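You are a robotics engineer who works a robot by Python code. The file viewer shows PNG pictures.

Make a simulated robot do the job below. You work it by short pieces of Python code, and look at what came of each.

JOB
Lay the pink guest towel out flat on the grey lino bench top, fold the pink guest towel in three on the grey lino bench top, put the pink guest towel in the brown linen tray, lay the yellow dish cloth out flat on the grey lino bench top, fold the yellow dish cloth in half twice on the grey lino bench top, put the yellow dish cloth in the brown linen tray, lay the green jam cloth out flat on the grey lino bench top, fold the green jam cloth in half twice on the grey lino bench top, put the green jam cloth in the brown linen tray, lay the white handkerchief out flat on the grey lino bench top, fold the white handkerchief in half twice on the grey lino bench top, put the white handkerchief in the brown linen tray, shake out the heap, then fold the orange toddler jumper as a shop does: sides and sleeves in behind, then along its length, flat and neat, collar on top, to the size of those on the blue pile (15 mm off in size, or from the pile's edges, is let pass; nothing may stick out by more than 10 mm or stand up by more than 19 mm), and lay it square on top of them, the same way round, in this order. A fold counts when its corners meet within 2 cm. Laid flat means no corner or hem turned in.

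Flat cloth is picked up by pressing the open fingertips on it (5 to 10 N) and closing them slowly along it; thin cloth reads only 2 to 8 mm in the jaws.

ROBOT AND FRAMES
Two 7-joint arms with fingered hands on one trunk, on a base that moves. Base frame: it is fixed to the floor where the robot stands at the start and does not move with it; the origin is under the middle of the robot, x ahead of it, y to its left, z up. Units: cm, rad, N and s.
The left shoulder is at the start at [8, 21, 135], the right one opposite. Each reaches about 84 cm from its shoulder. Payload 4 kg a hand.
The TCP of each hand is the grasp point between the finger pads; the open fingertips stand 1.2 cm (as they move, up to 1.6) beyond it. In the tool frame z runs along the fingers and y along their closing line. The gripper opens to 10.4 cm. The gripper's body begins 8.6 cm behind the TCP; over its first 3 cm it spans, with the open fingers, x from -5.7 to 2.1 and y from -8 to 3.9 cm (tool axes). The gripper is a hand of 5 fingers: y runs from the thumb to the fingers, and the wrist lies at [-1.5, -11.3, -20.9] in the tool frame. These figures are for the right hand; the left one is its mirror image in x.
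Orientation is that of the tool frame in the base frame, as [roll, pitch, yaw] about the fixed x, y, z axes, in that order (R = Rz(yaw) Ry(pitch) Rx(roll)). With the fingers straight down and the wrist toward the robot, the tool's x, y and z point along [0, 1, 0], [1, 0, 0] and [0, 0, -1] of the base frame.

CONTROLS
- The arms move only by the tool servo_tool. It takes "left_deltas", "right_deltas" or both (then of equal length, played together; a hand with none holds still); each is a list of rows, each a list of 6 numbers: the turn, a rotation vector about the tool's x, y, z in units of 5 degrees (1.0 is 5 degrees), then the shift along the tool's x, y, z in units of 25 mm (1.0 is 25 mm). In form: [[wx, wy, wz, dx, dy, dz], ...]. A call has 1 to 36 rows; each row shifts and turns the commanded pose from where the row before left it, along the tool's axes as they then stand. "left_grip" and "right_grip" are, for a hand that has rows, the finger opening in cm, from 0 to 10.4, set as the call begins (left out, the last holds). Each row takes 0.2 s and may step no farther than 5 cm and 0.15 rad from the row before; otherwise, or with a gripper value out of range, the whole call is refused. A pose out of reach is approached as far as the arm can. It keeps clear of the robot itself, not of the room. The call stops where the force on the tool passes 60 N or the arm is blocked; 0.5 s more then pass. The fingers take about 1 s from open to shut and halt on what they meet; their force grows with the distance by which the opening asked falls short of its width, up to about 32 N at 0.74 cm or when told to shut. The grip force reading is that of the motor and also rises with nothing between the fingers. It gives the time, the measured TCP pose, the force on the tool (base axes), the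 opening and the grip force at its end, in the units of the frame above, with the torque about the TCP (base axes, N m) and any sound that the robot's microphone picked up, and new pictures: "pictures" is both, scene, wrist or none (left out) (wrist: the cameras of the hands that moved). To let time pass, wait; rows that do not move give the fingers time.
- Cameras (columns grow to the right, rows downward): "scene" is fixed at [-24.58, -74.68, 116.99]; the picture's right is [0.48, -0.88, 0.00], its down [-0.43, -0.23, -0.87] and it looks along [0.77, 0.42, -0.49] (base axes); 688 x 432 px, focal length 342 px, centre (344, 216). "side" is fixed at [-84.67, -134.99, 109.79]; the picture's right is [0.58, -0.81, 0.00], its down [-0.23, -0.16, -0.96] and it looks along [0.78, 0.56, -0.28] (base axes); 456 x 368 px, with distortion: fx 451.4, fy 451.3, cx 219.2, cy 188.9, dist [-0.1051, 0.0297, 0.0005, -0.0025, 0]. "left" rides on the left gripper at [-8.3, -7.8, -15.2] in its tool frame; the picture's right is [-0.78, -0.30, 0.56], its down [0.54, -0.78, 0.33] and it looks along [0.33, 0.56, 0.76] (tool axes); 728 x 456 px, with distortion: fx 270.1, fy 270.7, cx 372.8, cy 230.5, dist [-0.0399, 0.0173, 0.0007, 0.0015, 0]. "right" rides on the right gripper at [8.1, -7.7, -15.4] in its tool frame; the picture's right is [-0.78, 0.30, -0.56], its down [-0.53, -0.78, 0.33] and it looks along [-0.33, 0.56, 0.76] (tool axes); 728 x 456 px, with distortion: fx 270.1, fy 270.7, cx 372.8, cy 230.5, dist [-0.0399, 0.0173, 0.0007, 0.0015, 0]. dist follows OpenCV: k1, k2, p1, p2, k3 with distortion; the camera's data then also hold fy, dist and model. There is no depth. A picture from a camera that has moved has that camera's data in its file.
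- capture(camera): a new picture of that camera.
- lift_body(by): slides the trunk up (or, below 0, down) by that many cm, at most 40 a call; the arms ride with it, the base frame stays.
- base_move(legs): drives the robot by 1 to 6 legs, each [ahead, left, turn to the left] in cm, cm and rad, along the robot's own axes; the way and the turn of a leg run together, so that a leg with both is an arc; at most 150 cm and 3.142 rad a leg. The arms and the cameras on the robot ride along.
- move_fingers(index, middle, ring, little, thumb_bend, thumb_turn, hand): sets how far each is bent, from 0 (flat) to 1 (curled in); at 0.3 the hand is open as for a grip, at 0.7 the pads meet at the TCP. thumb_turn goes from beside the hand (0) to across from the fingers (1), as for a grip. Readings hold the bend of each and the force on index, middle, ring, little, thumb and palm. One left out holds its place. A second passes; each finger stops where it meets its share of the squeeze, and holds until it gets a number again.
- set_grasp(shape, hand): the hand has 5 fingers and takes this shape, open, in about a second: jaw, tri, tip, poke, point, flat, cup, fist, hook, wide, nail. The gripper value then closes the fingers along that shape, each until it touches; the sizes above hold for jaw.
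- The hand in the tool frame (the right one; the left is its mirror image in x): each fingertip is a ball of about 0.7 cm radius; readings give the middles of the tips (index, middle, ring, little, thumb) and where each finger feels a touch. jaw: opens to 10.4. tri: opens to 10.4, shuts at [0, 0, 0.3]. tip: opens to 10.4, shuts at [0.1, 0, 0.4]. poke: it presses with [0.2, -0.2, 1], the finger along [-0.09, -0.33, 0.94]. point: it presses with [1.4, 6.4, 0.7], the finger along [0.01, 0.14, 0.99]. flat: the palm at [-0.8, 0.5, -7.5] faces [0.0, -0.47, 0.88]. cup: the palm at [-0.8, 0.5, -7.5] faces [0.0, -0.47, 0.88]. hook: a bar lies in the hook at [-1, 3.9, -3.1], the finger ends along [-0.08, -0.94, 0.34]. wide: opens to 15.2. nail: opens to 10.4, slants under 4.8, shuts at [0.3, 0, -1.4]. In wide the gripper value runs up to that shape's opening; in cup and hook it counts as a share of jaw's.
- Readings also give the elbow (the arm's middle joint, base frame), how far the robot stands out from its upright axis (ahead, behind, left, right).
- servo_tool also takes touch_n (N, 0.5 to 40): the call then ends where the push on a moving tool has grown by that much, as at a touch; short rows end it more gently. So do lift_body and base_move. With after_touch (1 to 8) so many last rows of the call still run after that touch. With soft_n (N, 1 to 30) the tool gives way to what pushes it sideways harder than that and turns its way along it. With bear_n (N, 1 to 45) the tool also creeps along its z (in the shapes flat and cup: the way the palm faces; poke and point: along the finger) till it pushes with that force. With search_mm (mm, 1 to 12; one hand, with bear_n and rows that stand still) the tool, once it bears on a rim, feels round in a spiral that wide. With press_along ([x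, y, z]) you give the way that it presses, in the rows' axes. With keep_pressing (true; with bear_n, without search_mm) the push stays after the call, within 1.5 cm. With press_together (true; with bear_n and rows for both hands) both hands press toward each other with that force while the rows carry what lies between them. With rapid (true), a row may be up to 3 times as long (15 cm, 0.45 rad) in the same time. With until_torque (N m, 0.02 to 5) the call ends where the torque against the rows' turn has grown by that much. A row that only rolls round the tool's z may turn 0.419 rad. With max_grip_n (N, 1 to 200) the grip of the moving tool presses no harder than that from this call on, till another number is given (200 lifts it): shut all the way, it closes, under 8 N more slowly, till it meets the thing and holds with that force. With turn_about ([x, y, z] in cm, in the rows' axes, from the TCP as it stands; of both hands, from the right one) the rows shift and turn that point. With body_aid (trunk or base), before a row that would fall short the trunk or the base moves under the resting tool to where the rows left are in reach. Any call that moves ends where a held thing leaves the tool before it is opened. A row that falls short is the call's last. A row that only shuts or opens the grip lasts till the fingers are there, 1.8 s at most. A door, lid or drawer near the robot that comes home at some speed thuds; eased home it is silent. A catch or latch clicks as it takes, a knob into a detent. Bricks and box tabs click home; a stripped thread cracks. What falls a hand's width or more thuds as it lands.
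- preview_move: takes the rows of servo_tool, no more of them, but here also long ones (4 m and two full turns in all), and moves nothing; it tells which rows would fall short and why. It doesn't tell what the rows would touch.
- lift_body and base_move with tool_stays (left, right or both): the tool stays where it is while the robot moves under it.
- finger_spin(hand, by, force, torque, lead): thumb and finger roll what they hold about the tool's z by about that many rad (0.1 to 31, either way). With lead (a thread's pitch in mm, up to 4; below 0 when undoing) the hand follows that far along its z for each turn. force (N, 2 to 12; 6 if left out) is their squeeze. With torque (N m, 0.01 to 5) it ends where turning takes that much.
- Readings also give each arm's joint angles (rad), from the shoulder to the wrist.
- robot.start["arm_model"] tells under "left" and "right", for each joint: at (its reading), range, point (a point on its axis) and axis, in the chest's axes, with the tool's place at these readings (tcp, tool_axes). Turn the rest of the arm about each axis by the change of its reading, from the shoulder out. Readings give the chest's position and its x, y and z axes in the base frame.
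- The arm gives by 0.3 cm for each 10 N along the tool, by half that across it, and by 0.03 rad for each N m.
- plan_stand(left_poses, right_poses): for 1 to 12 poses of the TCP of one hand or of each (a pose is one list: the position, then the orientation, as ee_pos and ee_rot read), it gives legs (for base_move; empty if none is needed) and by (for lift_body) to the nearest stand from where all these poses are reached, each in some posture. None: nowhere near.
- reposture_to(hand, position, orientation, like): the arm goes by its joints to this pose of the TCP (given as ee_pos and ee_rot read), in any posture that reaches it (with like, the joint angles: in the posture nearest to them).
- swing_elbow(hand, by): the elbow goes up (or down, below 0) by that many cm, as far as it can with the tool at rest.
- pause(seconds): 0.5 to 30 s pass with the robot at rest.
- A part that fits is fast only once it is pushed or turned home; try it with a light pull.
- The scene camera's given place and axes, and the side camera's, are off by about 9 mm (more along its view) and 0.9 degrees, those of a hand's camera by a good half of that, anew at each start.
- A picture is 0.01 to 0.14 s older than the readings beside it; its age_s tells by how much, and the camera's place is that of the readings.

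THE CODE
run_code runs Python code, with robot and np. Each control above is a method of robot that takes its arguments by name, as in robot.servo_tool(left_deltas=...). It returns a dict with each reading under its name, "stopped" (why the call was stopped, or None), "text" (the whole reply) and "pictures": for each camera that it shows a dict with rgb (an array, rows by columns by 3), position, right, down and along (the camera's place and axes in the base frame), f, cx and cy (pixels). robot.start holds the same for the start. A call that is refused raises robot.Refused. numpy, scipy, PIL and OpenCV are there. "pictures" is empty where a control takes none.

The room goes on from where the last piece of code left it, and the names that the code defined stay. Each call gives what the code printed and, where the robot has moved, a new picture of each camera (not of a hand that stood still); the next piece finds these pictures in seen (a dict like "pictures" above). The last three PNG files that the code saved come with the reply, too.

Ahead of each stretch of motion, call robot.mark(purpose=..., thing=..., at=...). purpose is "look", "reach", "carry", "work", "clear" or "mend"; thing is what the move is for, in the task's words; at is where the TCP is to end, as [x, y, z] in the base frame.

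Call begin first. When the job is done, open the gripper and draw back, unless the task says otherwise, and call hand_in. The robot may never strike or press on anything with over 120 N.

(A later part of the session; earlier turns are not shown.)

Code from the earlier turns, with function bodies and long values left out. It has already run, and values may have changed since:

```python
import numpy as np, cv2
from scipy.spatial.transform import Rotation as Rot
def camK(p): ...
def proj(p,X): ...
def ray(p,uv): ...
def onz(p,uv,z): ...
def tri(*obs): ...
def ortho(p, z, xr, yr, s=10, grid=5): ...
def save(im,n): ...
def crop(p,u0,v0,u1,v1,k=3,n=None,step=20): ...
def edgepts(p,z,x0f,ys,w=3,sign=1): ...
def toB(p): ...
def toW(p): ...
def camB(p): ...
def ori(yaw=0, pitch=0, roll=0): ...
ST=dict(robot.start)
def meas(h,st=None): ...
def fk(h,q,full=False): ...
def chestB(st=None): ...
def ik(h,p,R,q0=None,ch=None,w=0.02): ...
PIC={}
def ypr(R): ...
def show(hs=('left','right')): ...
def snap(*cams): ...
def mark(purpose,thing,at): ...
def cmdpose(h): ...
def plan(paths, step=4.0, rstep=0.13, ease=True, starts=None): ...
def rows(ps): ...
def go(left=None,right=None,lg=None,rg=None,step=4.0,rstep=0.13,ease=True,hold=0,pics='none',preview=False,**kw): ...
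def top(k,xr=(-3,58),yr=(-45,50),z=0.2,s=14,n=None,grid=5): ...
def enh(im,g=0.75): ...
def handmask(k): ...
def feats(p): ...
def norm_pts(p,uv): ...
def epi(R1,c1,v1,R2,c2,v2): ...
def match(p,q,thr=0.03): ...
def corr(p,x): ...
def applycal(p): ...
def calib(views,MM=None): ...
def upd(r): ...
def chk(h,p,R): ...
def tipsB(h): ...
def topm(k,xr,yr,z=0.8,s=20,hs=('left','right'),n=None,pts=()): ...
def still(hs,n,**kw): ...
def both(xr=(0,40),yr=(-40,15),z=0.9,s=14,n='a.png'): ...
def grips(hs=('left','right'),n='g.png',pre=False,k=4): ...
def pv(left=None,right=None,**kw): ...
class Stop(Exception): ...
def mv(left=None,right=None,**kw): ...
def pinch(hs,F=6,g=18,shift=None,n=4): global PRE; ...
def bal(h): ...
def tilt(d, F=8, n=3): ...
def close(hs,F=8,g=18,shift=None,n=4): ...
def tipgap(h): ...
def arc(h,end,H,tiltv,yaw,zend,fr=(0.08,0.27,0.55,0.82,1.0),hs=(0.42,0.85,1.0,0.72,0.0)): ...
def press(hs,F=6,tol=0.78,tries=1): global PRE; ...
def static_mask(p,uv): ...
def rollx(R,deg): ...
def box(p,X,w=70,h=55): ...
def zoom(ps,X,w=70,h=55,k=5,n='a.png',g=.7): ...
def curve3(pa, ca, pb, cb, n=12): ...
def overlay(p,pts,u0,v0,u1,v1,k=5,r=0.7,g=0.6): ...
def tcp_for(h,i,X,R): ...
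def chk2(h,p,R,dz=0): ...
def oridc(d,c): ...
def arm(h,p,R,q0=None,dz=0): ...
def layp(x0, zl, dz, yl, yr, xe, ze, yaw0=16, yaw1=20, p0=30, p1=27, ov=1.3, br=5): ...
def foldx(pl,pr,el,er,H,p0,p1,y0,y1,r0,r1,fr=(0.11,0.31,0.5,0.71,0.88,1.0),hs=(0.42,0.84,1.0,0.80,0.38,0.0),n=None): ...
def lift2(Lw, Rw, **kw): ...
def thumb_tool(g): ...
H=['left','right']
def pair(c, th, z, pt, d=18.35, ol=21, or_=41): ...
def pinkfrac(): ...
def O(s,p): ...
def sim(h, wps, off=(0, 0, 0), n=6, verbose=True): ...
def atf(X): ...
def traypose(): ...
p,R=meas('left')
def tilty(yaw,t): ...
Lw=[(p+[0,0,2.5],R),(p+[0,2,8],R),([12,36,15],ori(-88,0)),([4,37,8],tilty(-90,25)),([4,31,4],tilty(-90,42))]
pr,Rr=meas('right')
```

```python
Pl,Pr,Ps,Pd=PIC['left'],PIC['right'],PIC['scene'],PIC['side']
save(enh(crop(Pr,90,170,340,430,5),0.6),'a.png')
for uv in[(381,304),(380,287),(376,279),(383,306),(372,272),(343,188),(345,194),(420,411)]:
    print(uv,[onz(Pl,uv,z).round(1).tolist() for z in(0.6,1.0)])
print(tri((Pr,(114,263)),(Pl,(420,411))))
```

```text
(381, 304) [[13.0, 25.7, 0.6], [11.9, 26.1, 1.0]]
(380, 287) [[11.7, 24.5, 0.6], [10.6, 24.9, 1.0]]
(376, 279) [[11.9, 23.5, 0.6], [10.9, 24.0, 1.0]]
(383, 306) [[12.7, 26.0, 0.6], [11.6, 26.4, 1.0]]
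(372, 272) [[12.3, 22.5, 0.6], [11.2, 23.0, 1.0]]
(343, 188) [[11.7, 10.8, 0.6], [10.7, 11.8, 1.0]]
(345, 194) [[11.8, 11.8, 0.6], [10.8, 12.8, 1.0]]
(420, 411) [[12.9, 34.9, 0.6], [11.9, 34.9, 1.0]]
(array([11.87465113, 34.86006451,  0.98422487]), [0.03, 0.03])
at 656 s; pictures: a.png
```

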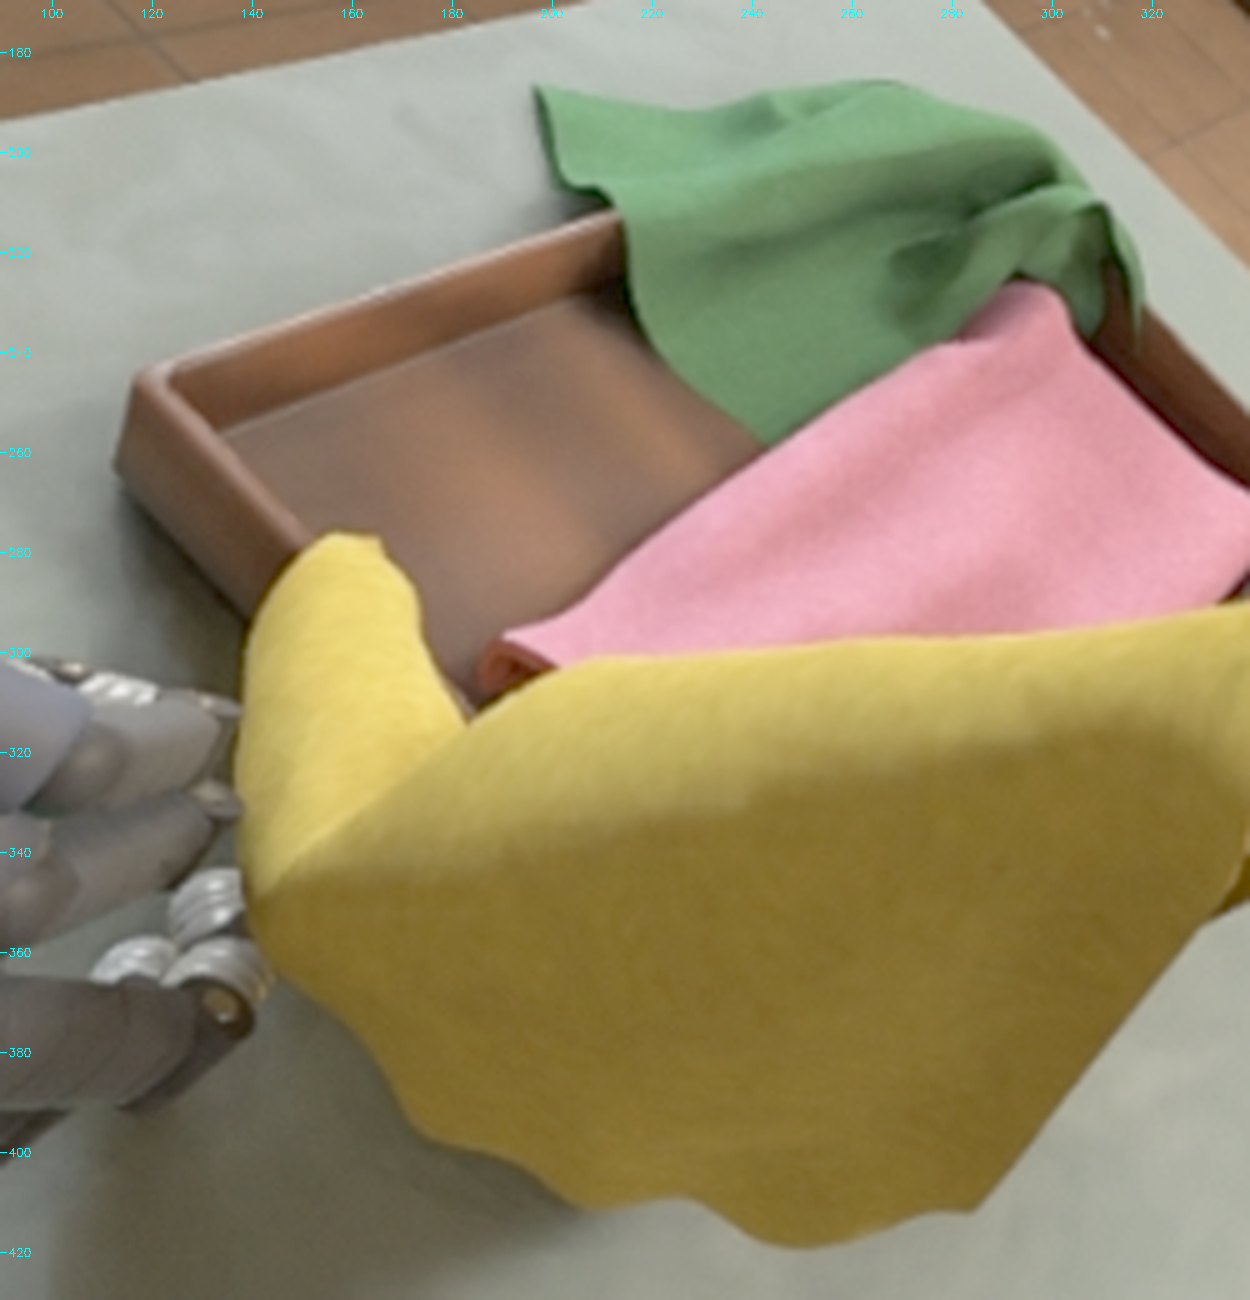

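```python
pr,Rr=meas('right')
mark('mend','yellow dish cloth',[11,30,10])
mv(left=[([3.5,33,5],tilty(-90,35)),([5,36,10],tilty(-85,15)),([11.5,32.5,11.5],ori(-75,0))],right=[([10.3,12.2,27.3],Rr),([10.3,12.2,27],Rr),([10.3,12.2,27],Rr)],step=2.5,lg=4)
show(H); snap('left','right','scene','side')
save(np.hstack([enh(crop(PIC['left'],360,150,600,400,4),0.7),enh(crop(PIC['right'],90,170,330,420,4),0.7)]),'a.png')
```

```text
left p [11.67 32.46 11.31] ypr [-75.2   0.2  -0.1] F [ 0.1  0.3 -0.4] gap 4.07 gf 0.0 ff [0.0, 0.0, 0.0, 0.1, 0.0, 0.0] elb [-11.  63.  42.]
right p [10.22 12.21 27.22] ypr [19.8 22.  -0.1] F [-1.   0.2 -0.2] gap 0.0 gf 14.6 ff [0.1, 0.1, 0.0, 0.0, 0.1, 0.1] elb [-21.   2.  16.]
at 659 s; pictures: scene, right, left, side, a.png
```

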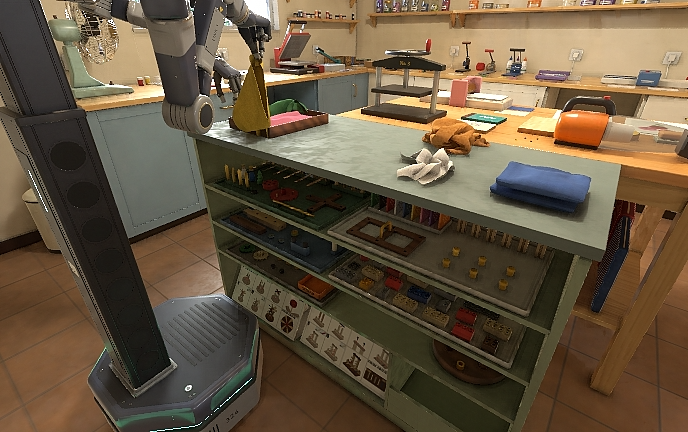

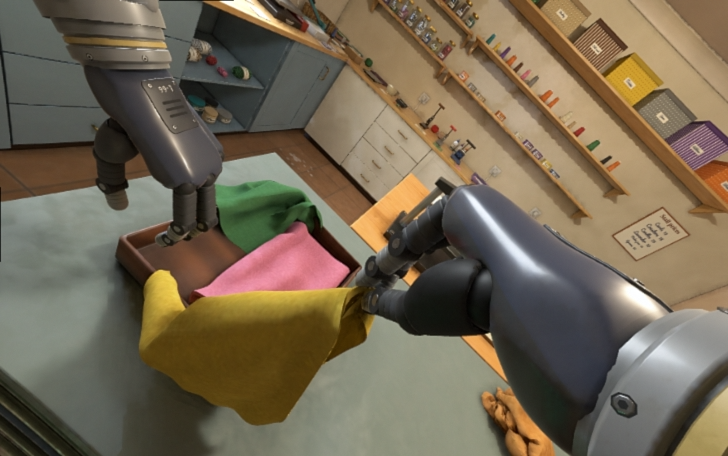

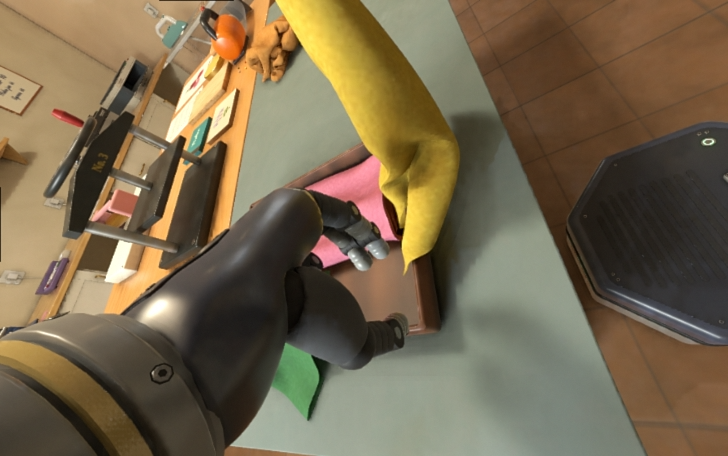

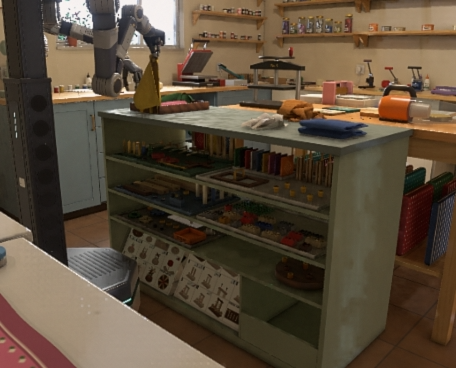

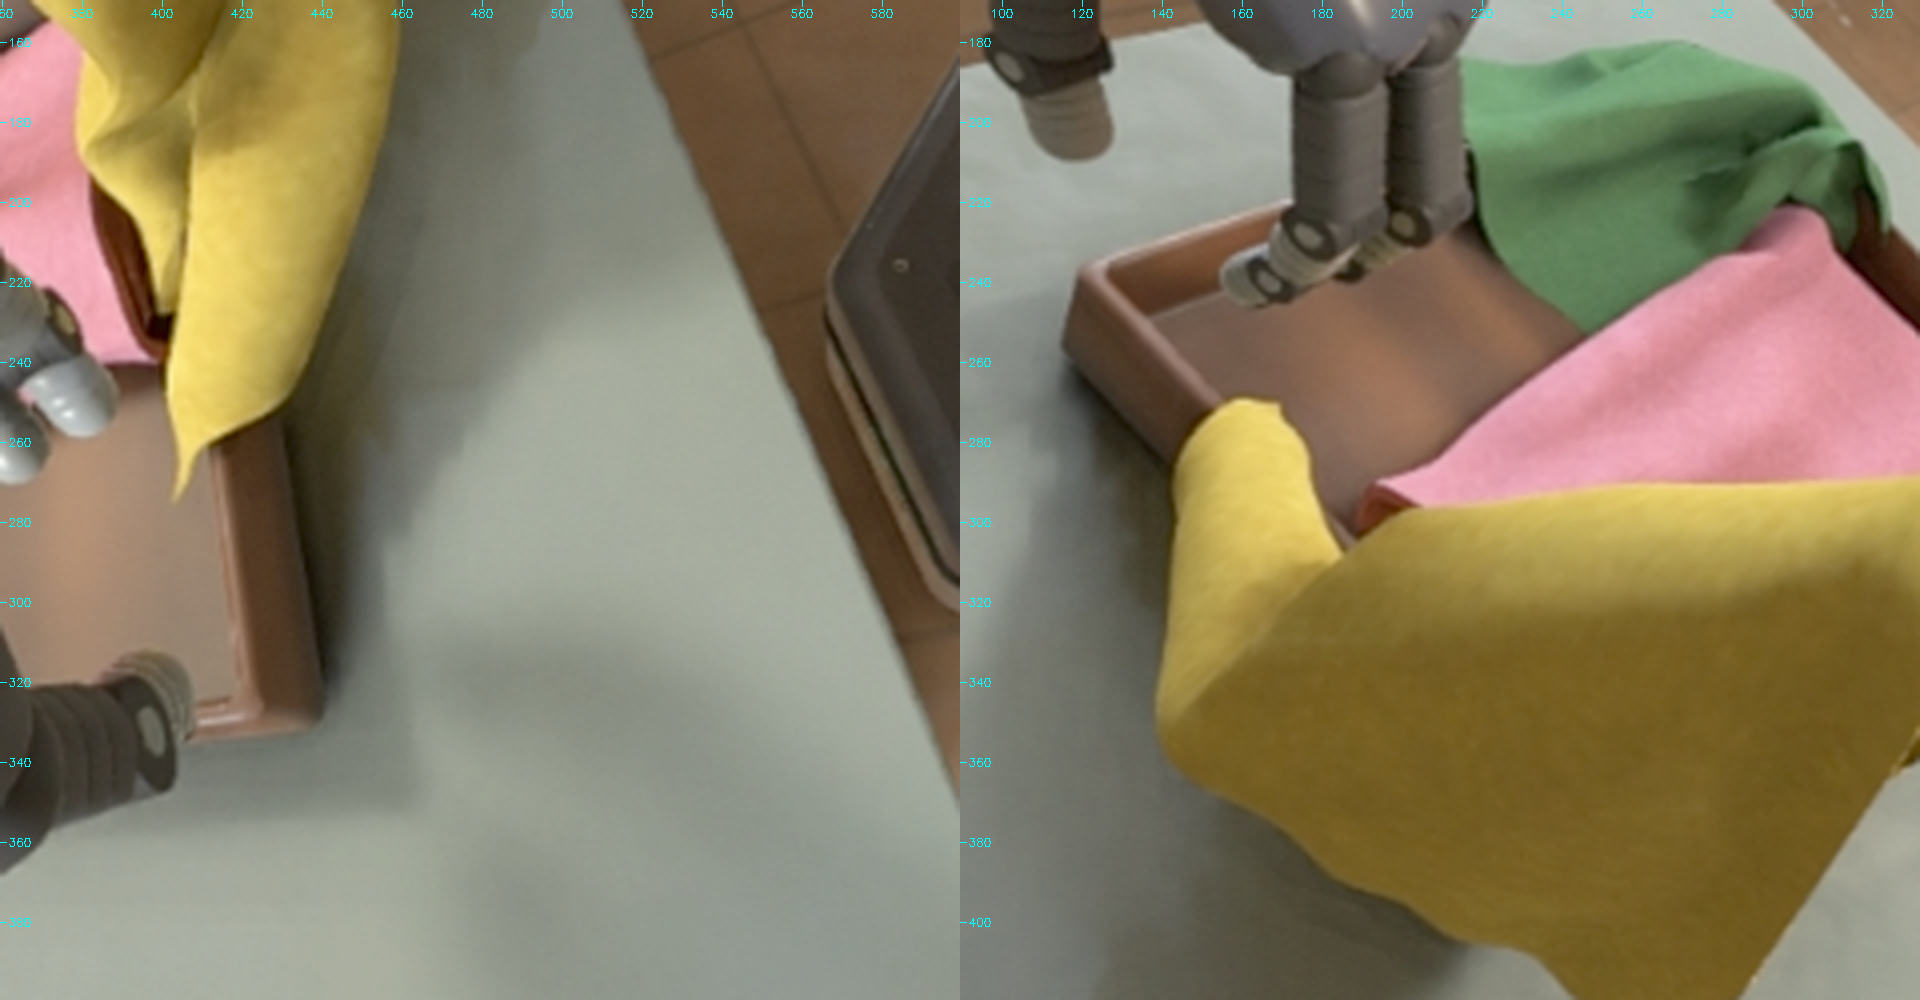

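```python
Pl,Pr,Ps,Pd=PIC['left'],PIC['right'],PIC['scene'],PIC['side']
print('C',tri((Pl,(403,275.5)),(Pr,(169,270))))
print('NL top',tri((Pl,(425,329)),(Pr,(121,236))))
def cur(uvl,pr_pts,P1=None,P2=None):
    P1=P1 or Pl; P2=P2 or Pr
    pts=np.array(pr_pts,float); dense=np.vstack([np.linspace(a,b,20) for a,b in zip(pts,pts[1:])])
    best=min(((tri((P1,uvl),(P2,tuple(q))),q) for q in dense),key=lambda t:t[0][1][0]); return best[0][0].round(1),best[0][1][0],best[1].round(0)
edge=[(169,270),(160,269),(152,272),(146,279),(143,288),(142,310),(139,345)]
for uv in[(408,263),(415,258),(423,254),(430,250)]: print(uv,cur(uv,edge))
edge2=[(169,270),(175,280),(177,292),(181,302),(185,309)]
for uv in[(403,262),(401,247),(404,230),(406,215)]: print(uv,cur(uv,edge2))
```

```text
C (array([14.04391145, 29.4554057 ,  2.61326419]), [0.01, 0.01])
NL top (array([11.95778424, 35.09251506,  4.514818  ]), [0.09, 0.09])
(408, 263) (array([12.2, 29.2,  4.9]), 0.01, array([160., 269.]))
(415, 258) (array([11.2, 29.1,  5.4]), 0.01, array([153., 272.]))
(423, 254) (array([10.5, 28.9,  5.1]), 0.01, array([147., 278.]))
(430, 250) (array([10. , 28.5,  4.5]), 0.0, array([144., 286.]))
(403, 262) (array([13.6, 28.2,  3.1]), 0.0, array([173., 277.]))
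(401, 247) (array([12.4, 27.7,  5.5]), 0.0, array([172., 275.]))
(404, 230) (array([11.7, 26.2,  5.6]), 0.0, array([176., 286.]))
(406, 215) (array([10.9, 25.2,  6.4]), 0.0, array([177., 293.]))
at 659 s; pictures: none, as the robot has not moved
```

```python
R=ori(-15,0); c=np.array([11.8,28.0,5.6])
mv(left=[([11.8,29.5,9.5],ori(-35,0)),(c+[0,0,2],R),(c,R)],step=2,lg=3.6)
show(['left']); snap('left','right'); PRE={'left':PIC['left']}
go(left=[(c+[0,0,0.1],R)],lg=0,max_grip_n=6,hold=6)
show(['left']); print(tipgap('left'))
grips(['left'],pre=True); snap('right','scene')
```

```text
left p [11.91 27.86  5.73] ypr [-14.9  -0.2  -0.1] F [-0.3  0.6  0.3] gap 3.48 gf 0.0 ff [0.0, 0.0, 0.0, 0.1, 0.0, 0.0] elb [-10.  59.  34.]
left p [11.89 28.04  5.77] ypr [-14.8   0.7   0.1] F [ 2.  -0.7  4.8] gap 0.02 gf 6.0 ff [0.0, 0.2, 0.0, 0.0, 0.1, 0.0] elb [-10.  60.  33.]
[2.3, 1.82]
at 664 s; pictures: scene, left, side, g.png
```

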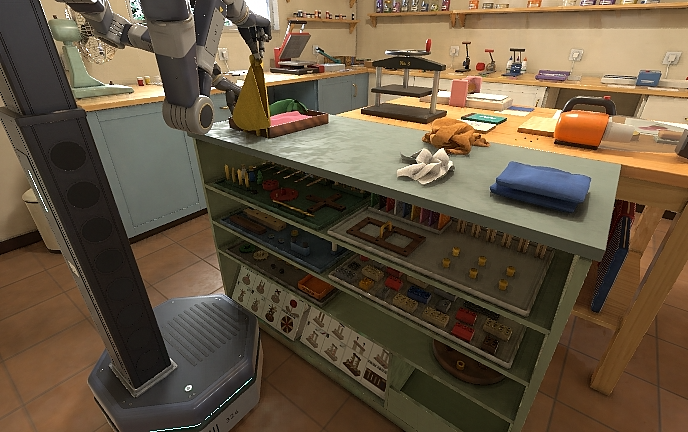

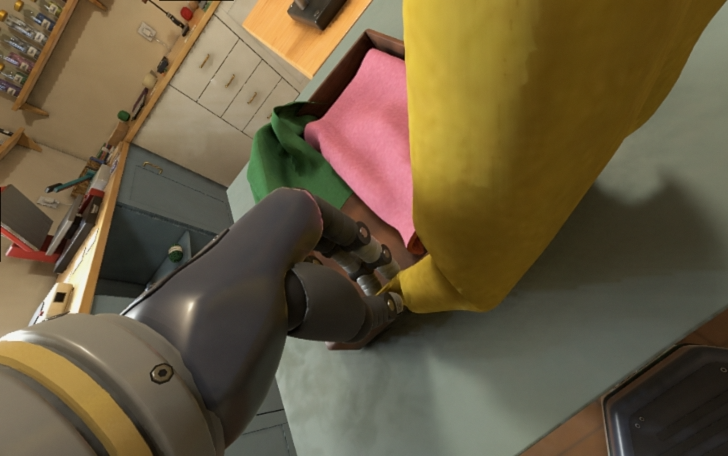

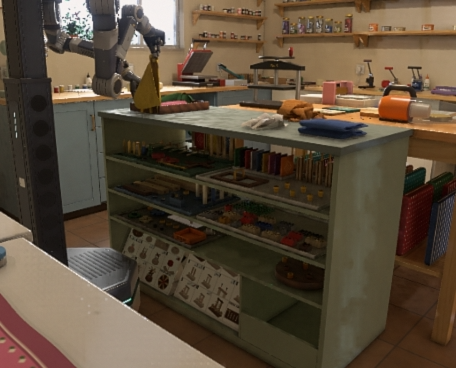

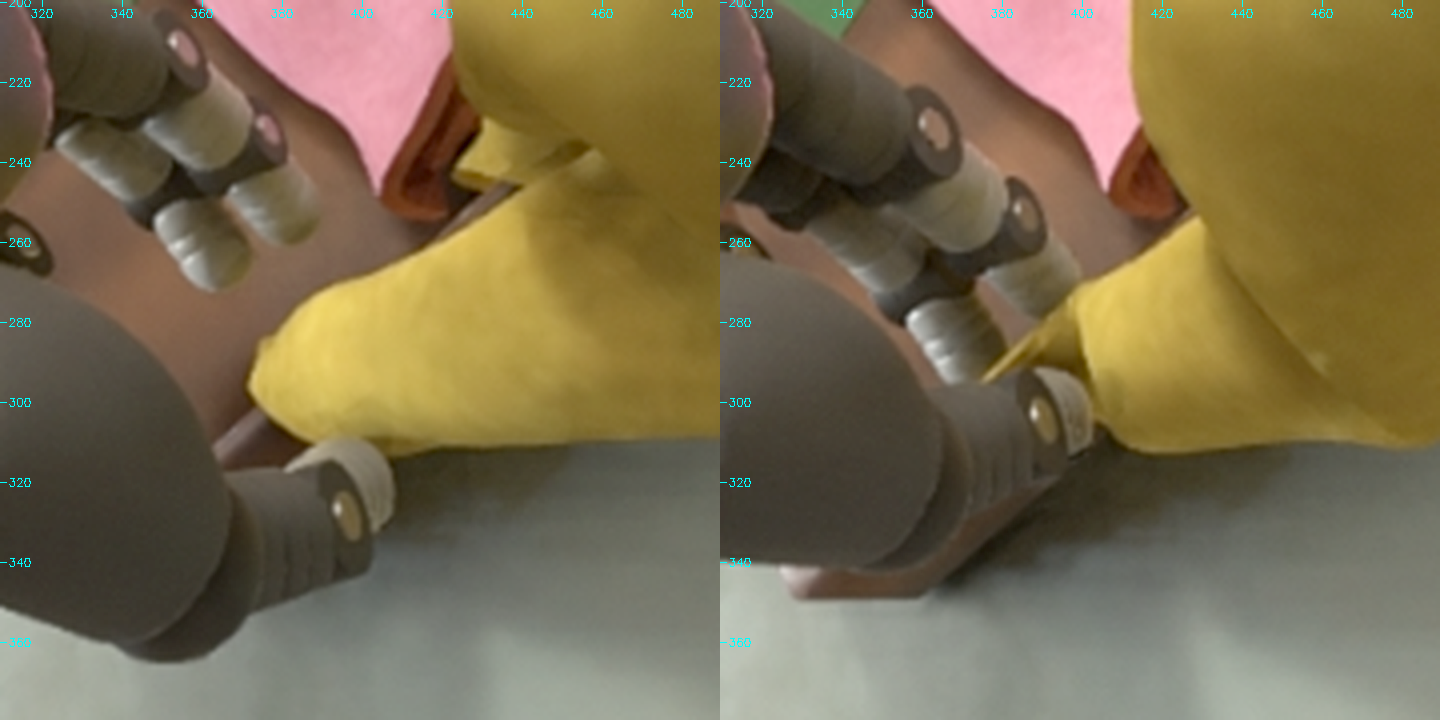

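```python
p,R=cmdpose('left')
go(left=[(p+[0,0,0.5],R)],lg=0,max_grip_n=14,step=0.3,hold=2)
print(tipgap('left'))
go(left=[(p+[-0.3,-0.5,1.6],R)],lg=0,max_grip_n=20,step=0.4,hold=1)
show(['left']); print(tipgap('left'))
grips(['left']); snap('right','scene')
save(enh(crop(PIC['right'],90,200,290,400,5),0.7),'a.png')
```

```text
[1.88, 1.5]
left p [11.46 27.43  7.33] ypr [-14.9   0.5   0. ] F [ 1.4 -0.5 -1.9] gap 0.02 gf 19.6 ff [0.0, 0.0, 0.0, 0.0, 0.0, 0.1] elb [-10.  60.  34.]
[1.24, 0.29]
at 667 s; pictures: scene, left, side, g.png, a.png
```

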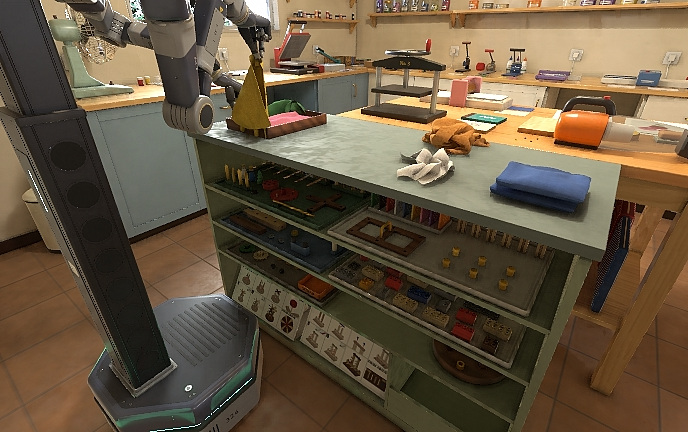

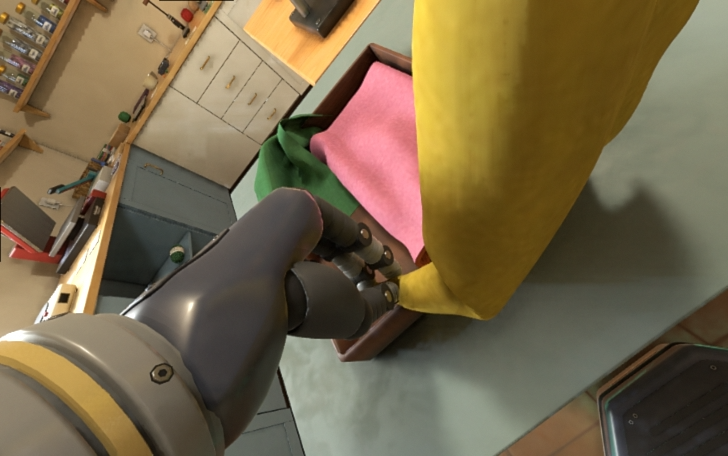

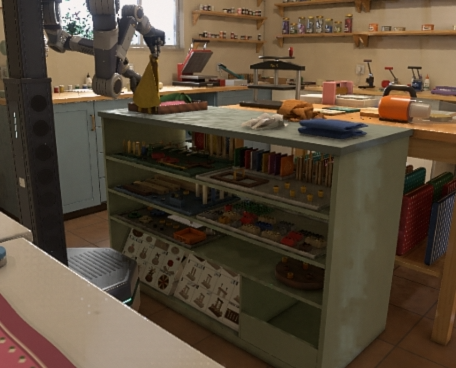

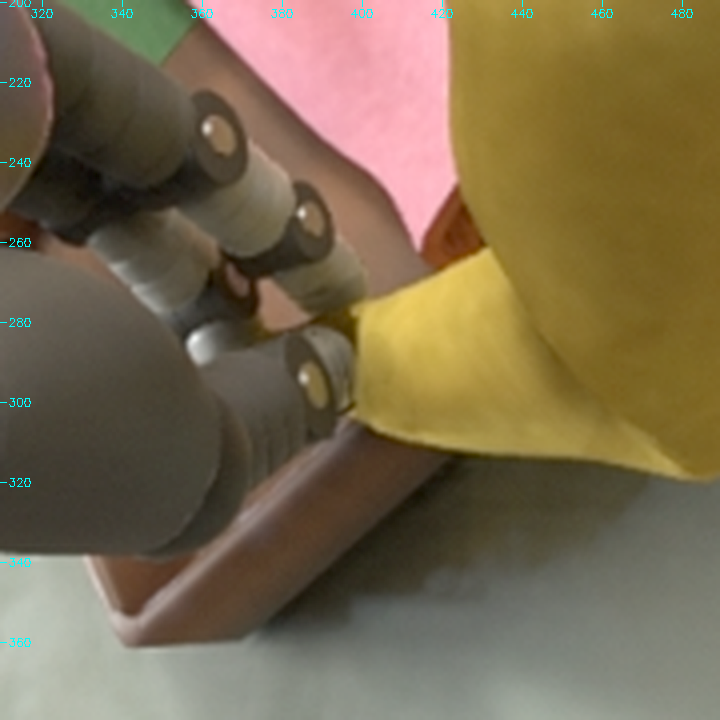

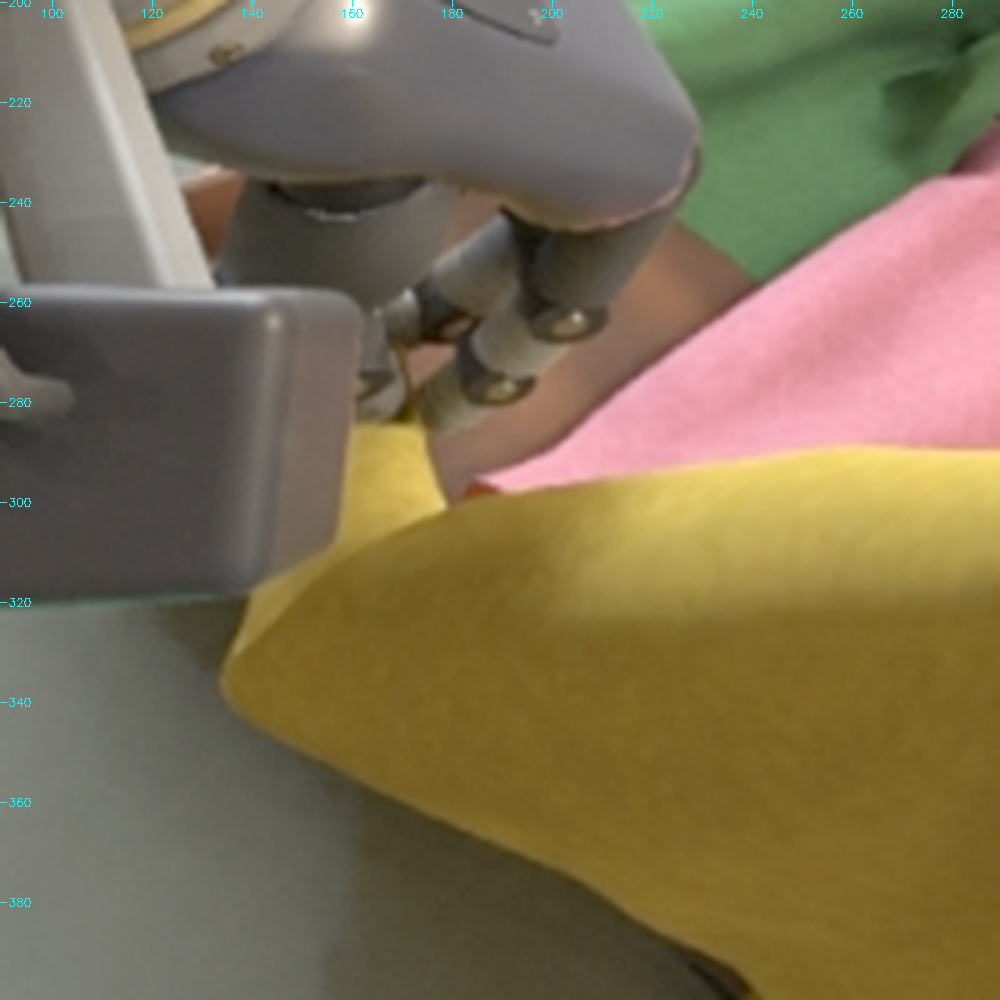

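```python
pl,Rl=meas('left')
mark('mend','brown linen tray',[24,18.5,4.3])
Rw=[([15,13,23],ori(40,14)),([22,16.5,13],ori(65,4)),([24,18.5,5.6],ori(70,0))]
mv(left=[(pl+[0,-0.2,-0.5],Rl)],right=Rw,step=2.5)
still(['right'],5,bear_n=18,keep_pressing=True)
show(H); print([tipgap(h) for h in H]); snap('left','right','scene','side')
save(np.hstack([enh(crop(PIC['scene'],200,70,340,150,6),0.8),enh(crop(PIC['side'],90,60,230,140,6),0.8)]),'c.png')
```

```text
left p [11.38 27.26  7.02] ypr [-14.9   0.6   0. ] F [ 1.6  0.3 -1.5] gap 0.02 gf 20.5 ff [0.1, 0.0, 0.1, 0.1, 0.0, 0.0] elb [-10.  59.  34.]
right p [23.76 18.55  4.06] ypr [70.1  0.4 -0.5] F [-1.3 -0.4 11.4] gap 0.0 gf 14.3 ff [0.0, 0.0, 0.1, 0.1, 0.0, 0.0] elb [-8.  4. 22.]
[[1.24, 0.29], [0.85, 1.39]]
at 672 s; pictures: scene, right, left, side, c.png
```

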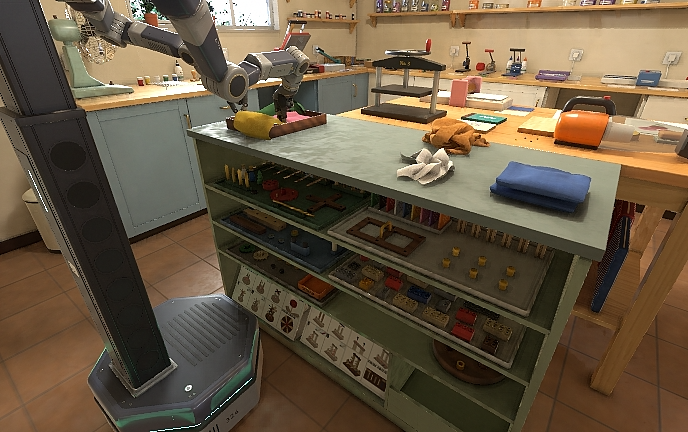

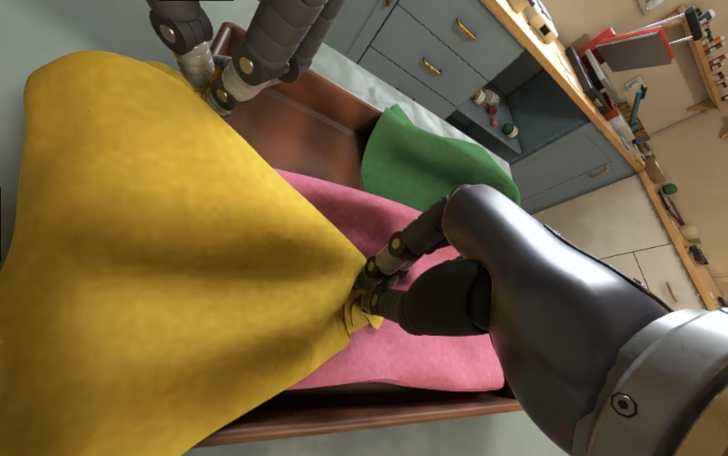

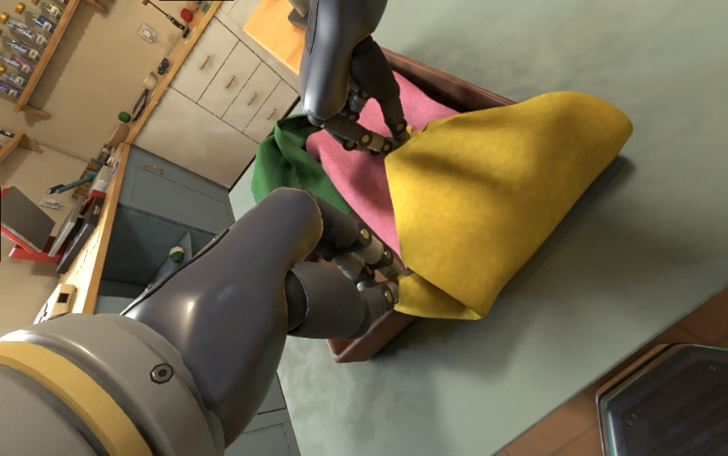

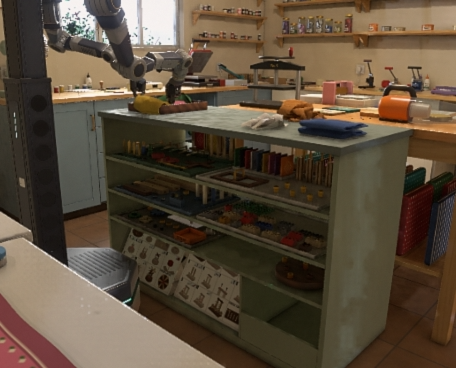

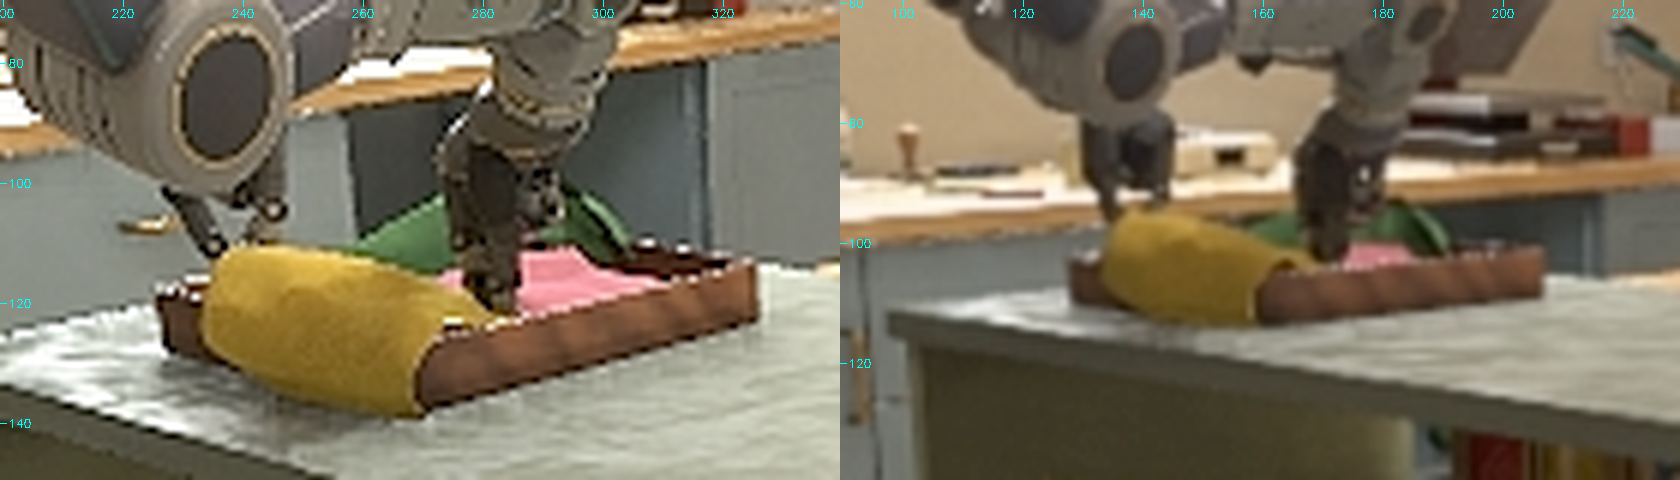

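```python
still(['right'],5,bear_n=22,keep_pressing=True)
pl,Rl=meas('left')
mark('mend','yellow dish cloth',[0,26,6])
go(left=[([8.5,26.7,6.3],ori(-15,10)),([6,26.2,4.8],ori(-15,20))],step=1.0)
show(H)
r=go(left=[([-1,26.5,6.5],ori(-15,25))],step=0.4,ease=False,touch_n=8)
show(H); print([tipgap(h) for h in H]); snap('left','right','scene','side')
save(np.hstack([enh(crop(PIC['scene'],200,70,340,150,6),0.8),enh(crop(PIC['side'],90,60,230,140,6),0.8)]),'c.png')
grips(['left'])
```

```text
left p [ 6.22 26.23  5.13] ypr [-14.8  20.4   0.1] F [9.3 0.6 1.9] gap 0.02 gf 19.9 ff [0.0, 0.1, 0.0, 0.1, 0.0, 0.0] elb [-20.  60.  27.]
right p [23.85 18.61  3.92] ypr [70.   0.5 -0.4] F [-5.4 -1.  19.9] gap 0.0 gf 13.8 ff [0.0, 0.1, 0.0, 0.1, 0.0, 0.0] elb [-8.  4. 22.]
stopped: stopped in row 5 (left hand): the force on the tool changed by as much as was asked; the commanded pose now lies on the row's line, as far along as the tool got
left p [ 5.41 26.19  5.12] ypr [-15.   21.    0.1] F [ 8.2 -0.5  0.8] gap 0.02 gf 20.0 ff [0.0, 0.0, 0.1, 0.0, 0.0, 0.0] elb [-20.  60.  27.]
right p [23.9  18.73  3.86] ypr [70.   0.5 -0.3] F [-6.3 -0.8 20.5] gap 0.0 gf 14.0 ff [0.0, 0.0, 0.1, 0.0, 0.1, 0.1] elb [-8.  4. 22.]
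STOPPED stopped in row 5 (left hand): the force on the tool changed by as much as was asked; the commanded pose now lies on the row's line, as far along as the tool got
[[-0.03, -1.77], [0.92, 1.48]]
at 677 s; pictures: scene, left, side, c.png, g.png
```

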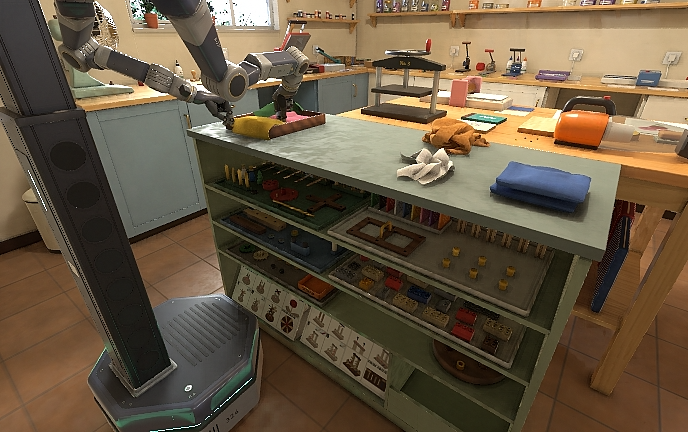

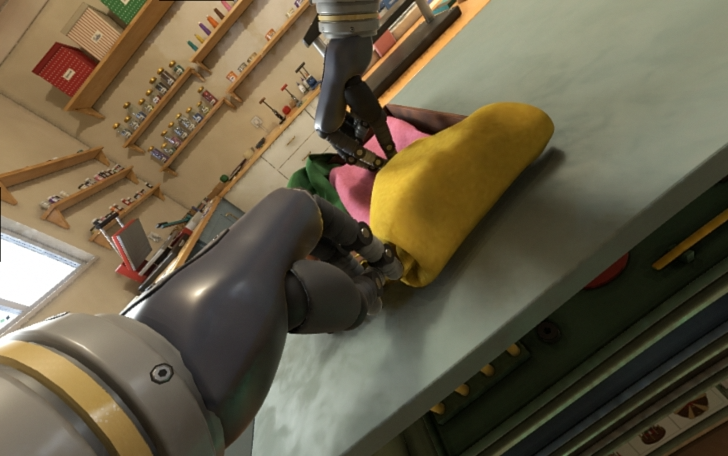

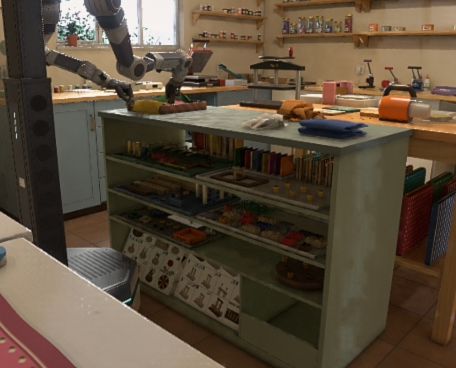

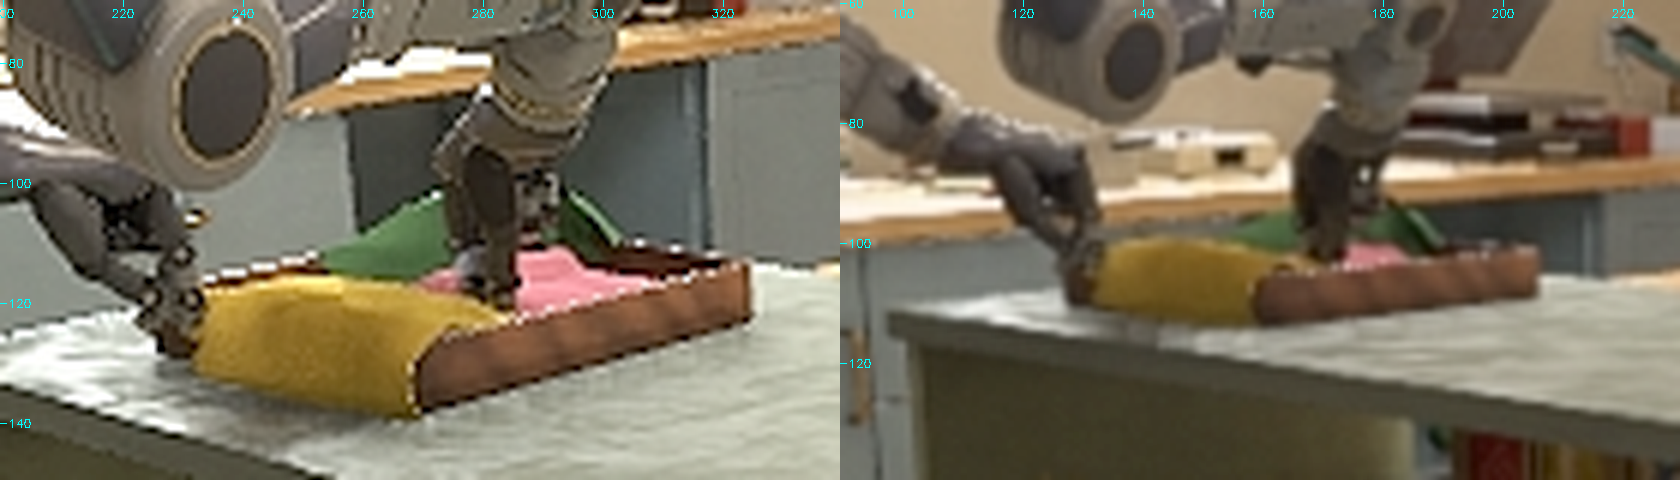

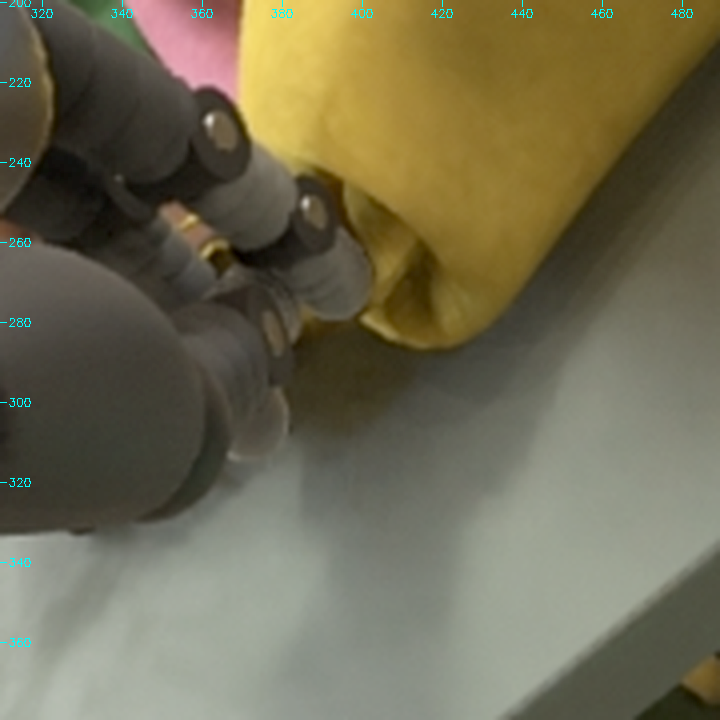

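```python
print(tipsB('left').round(1))
save(enh(PIC['right']['rgb'].repeat(2,0).repeat(2,1),0.7),'a.png')
save(enh(crop(PIC['left'],330,220,450,330,9),0.6),'b.png')
```

```text
[[ 6.  24.9  4.9]
 [ 4.7 27.3  5. ]
 [ 3.4 29.3 11.1]
 [ 3.5 30.6 11.5]
 [ 6.1 26.1  5.6]]
at 677 s; pictures: a.png, b.png
```

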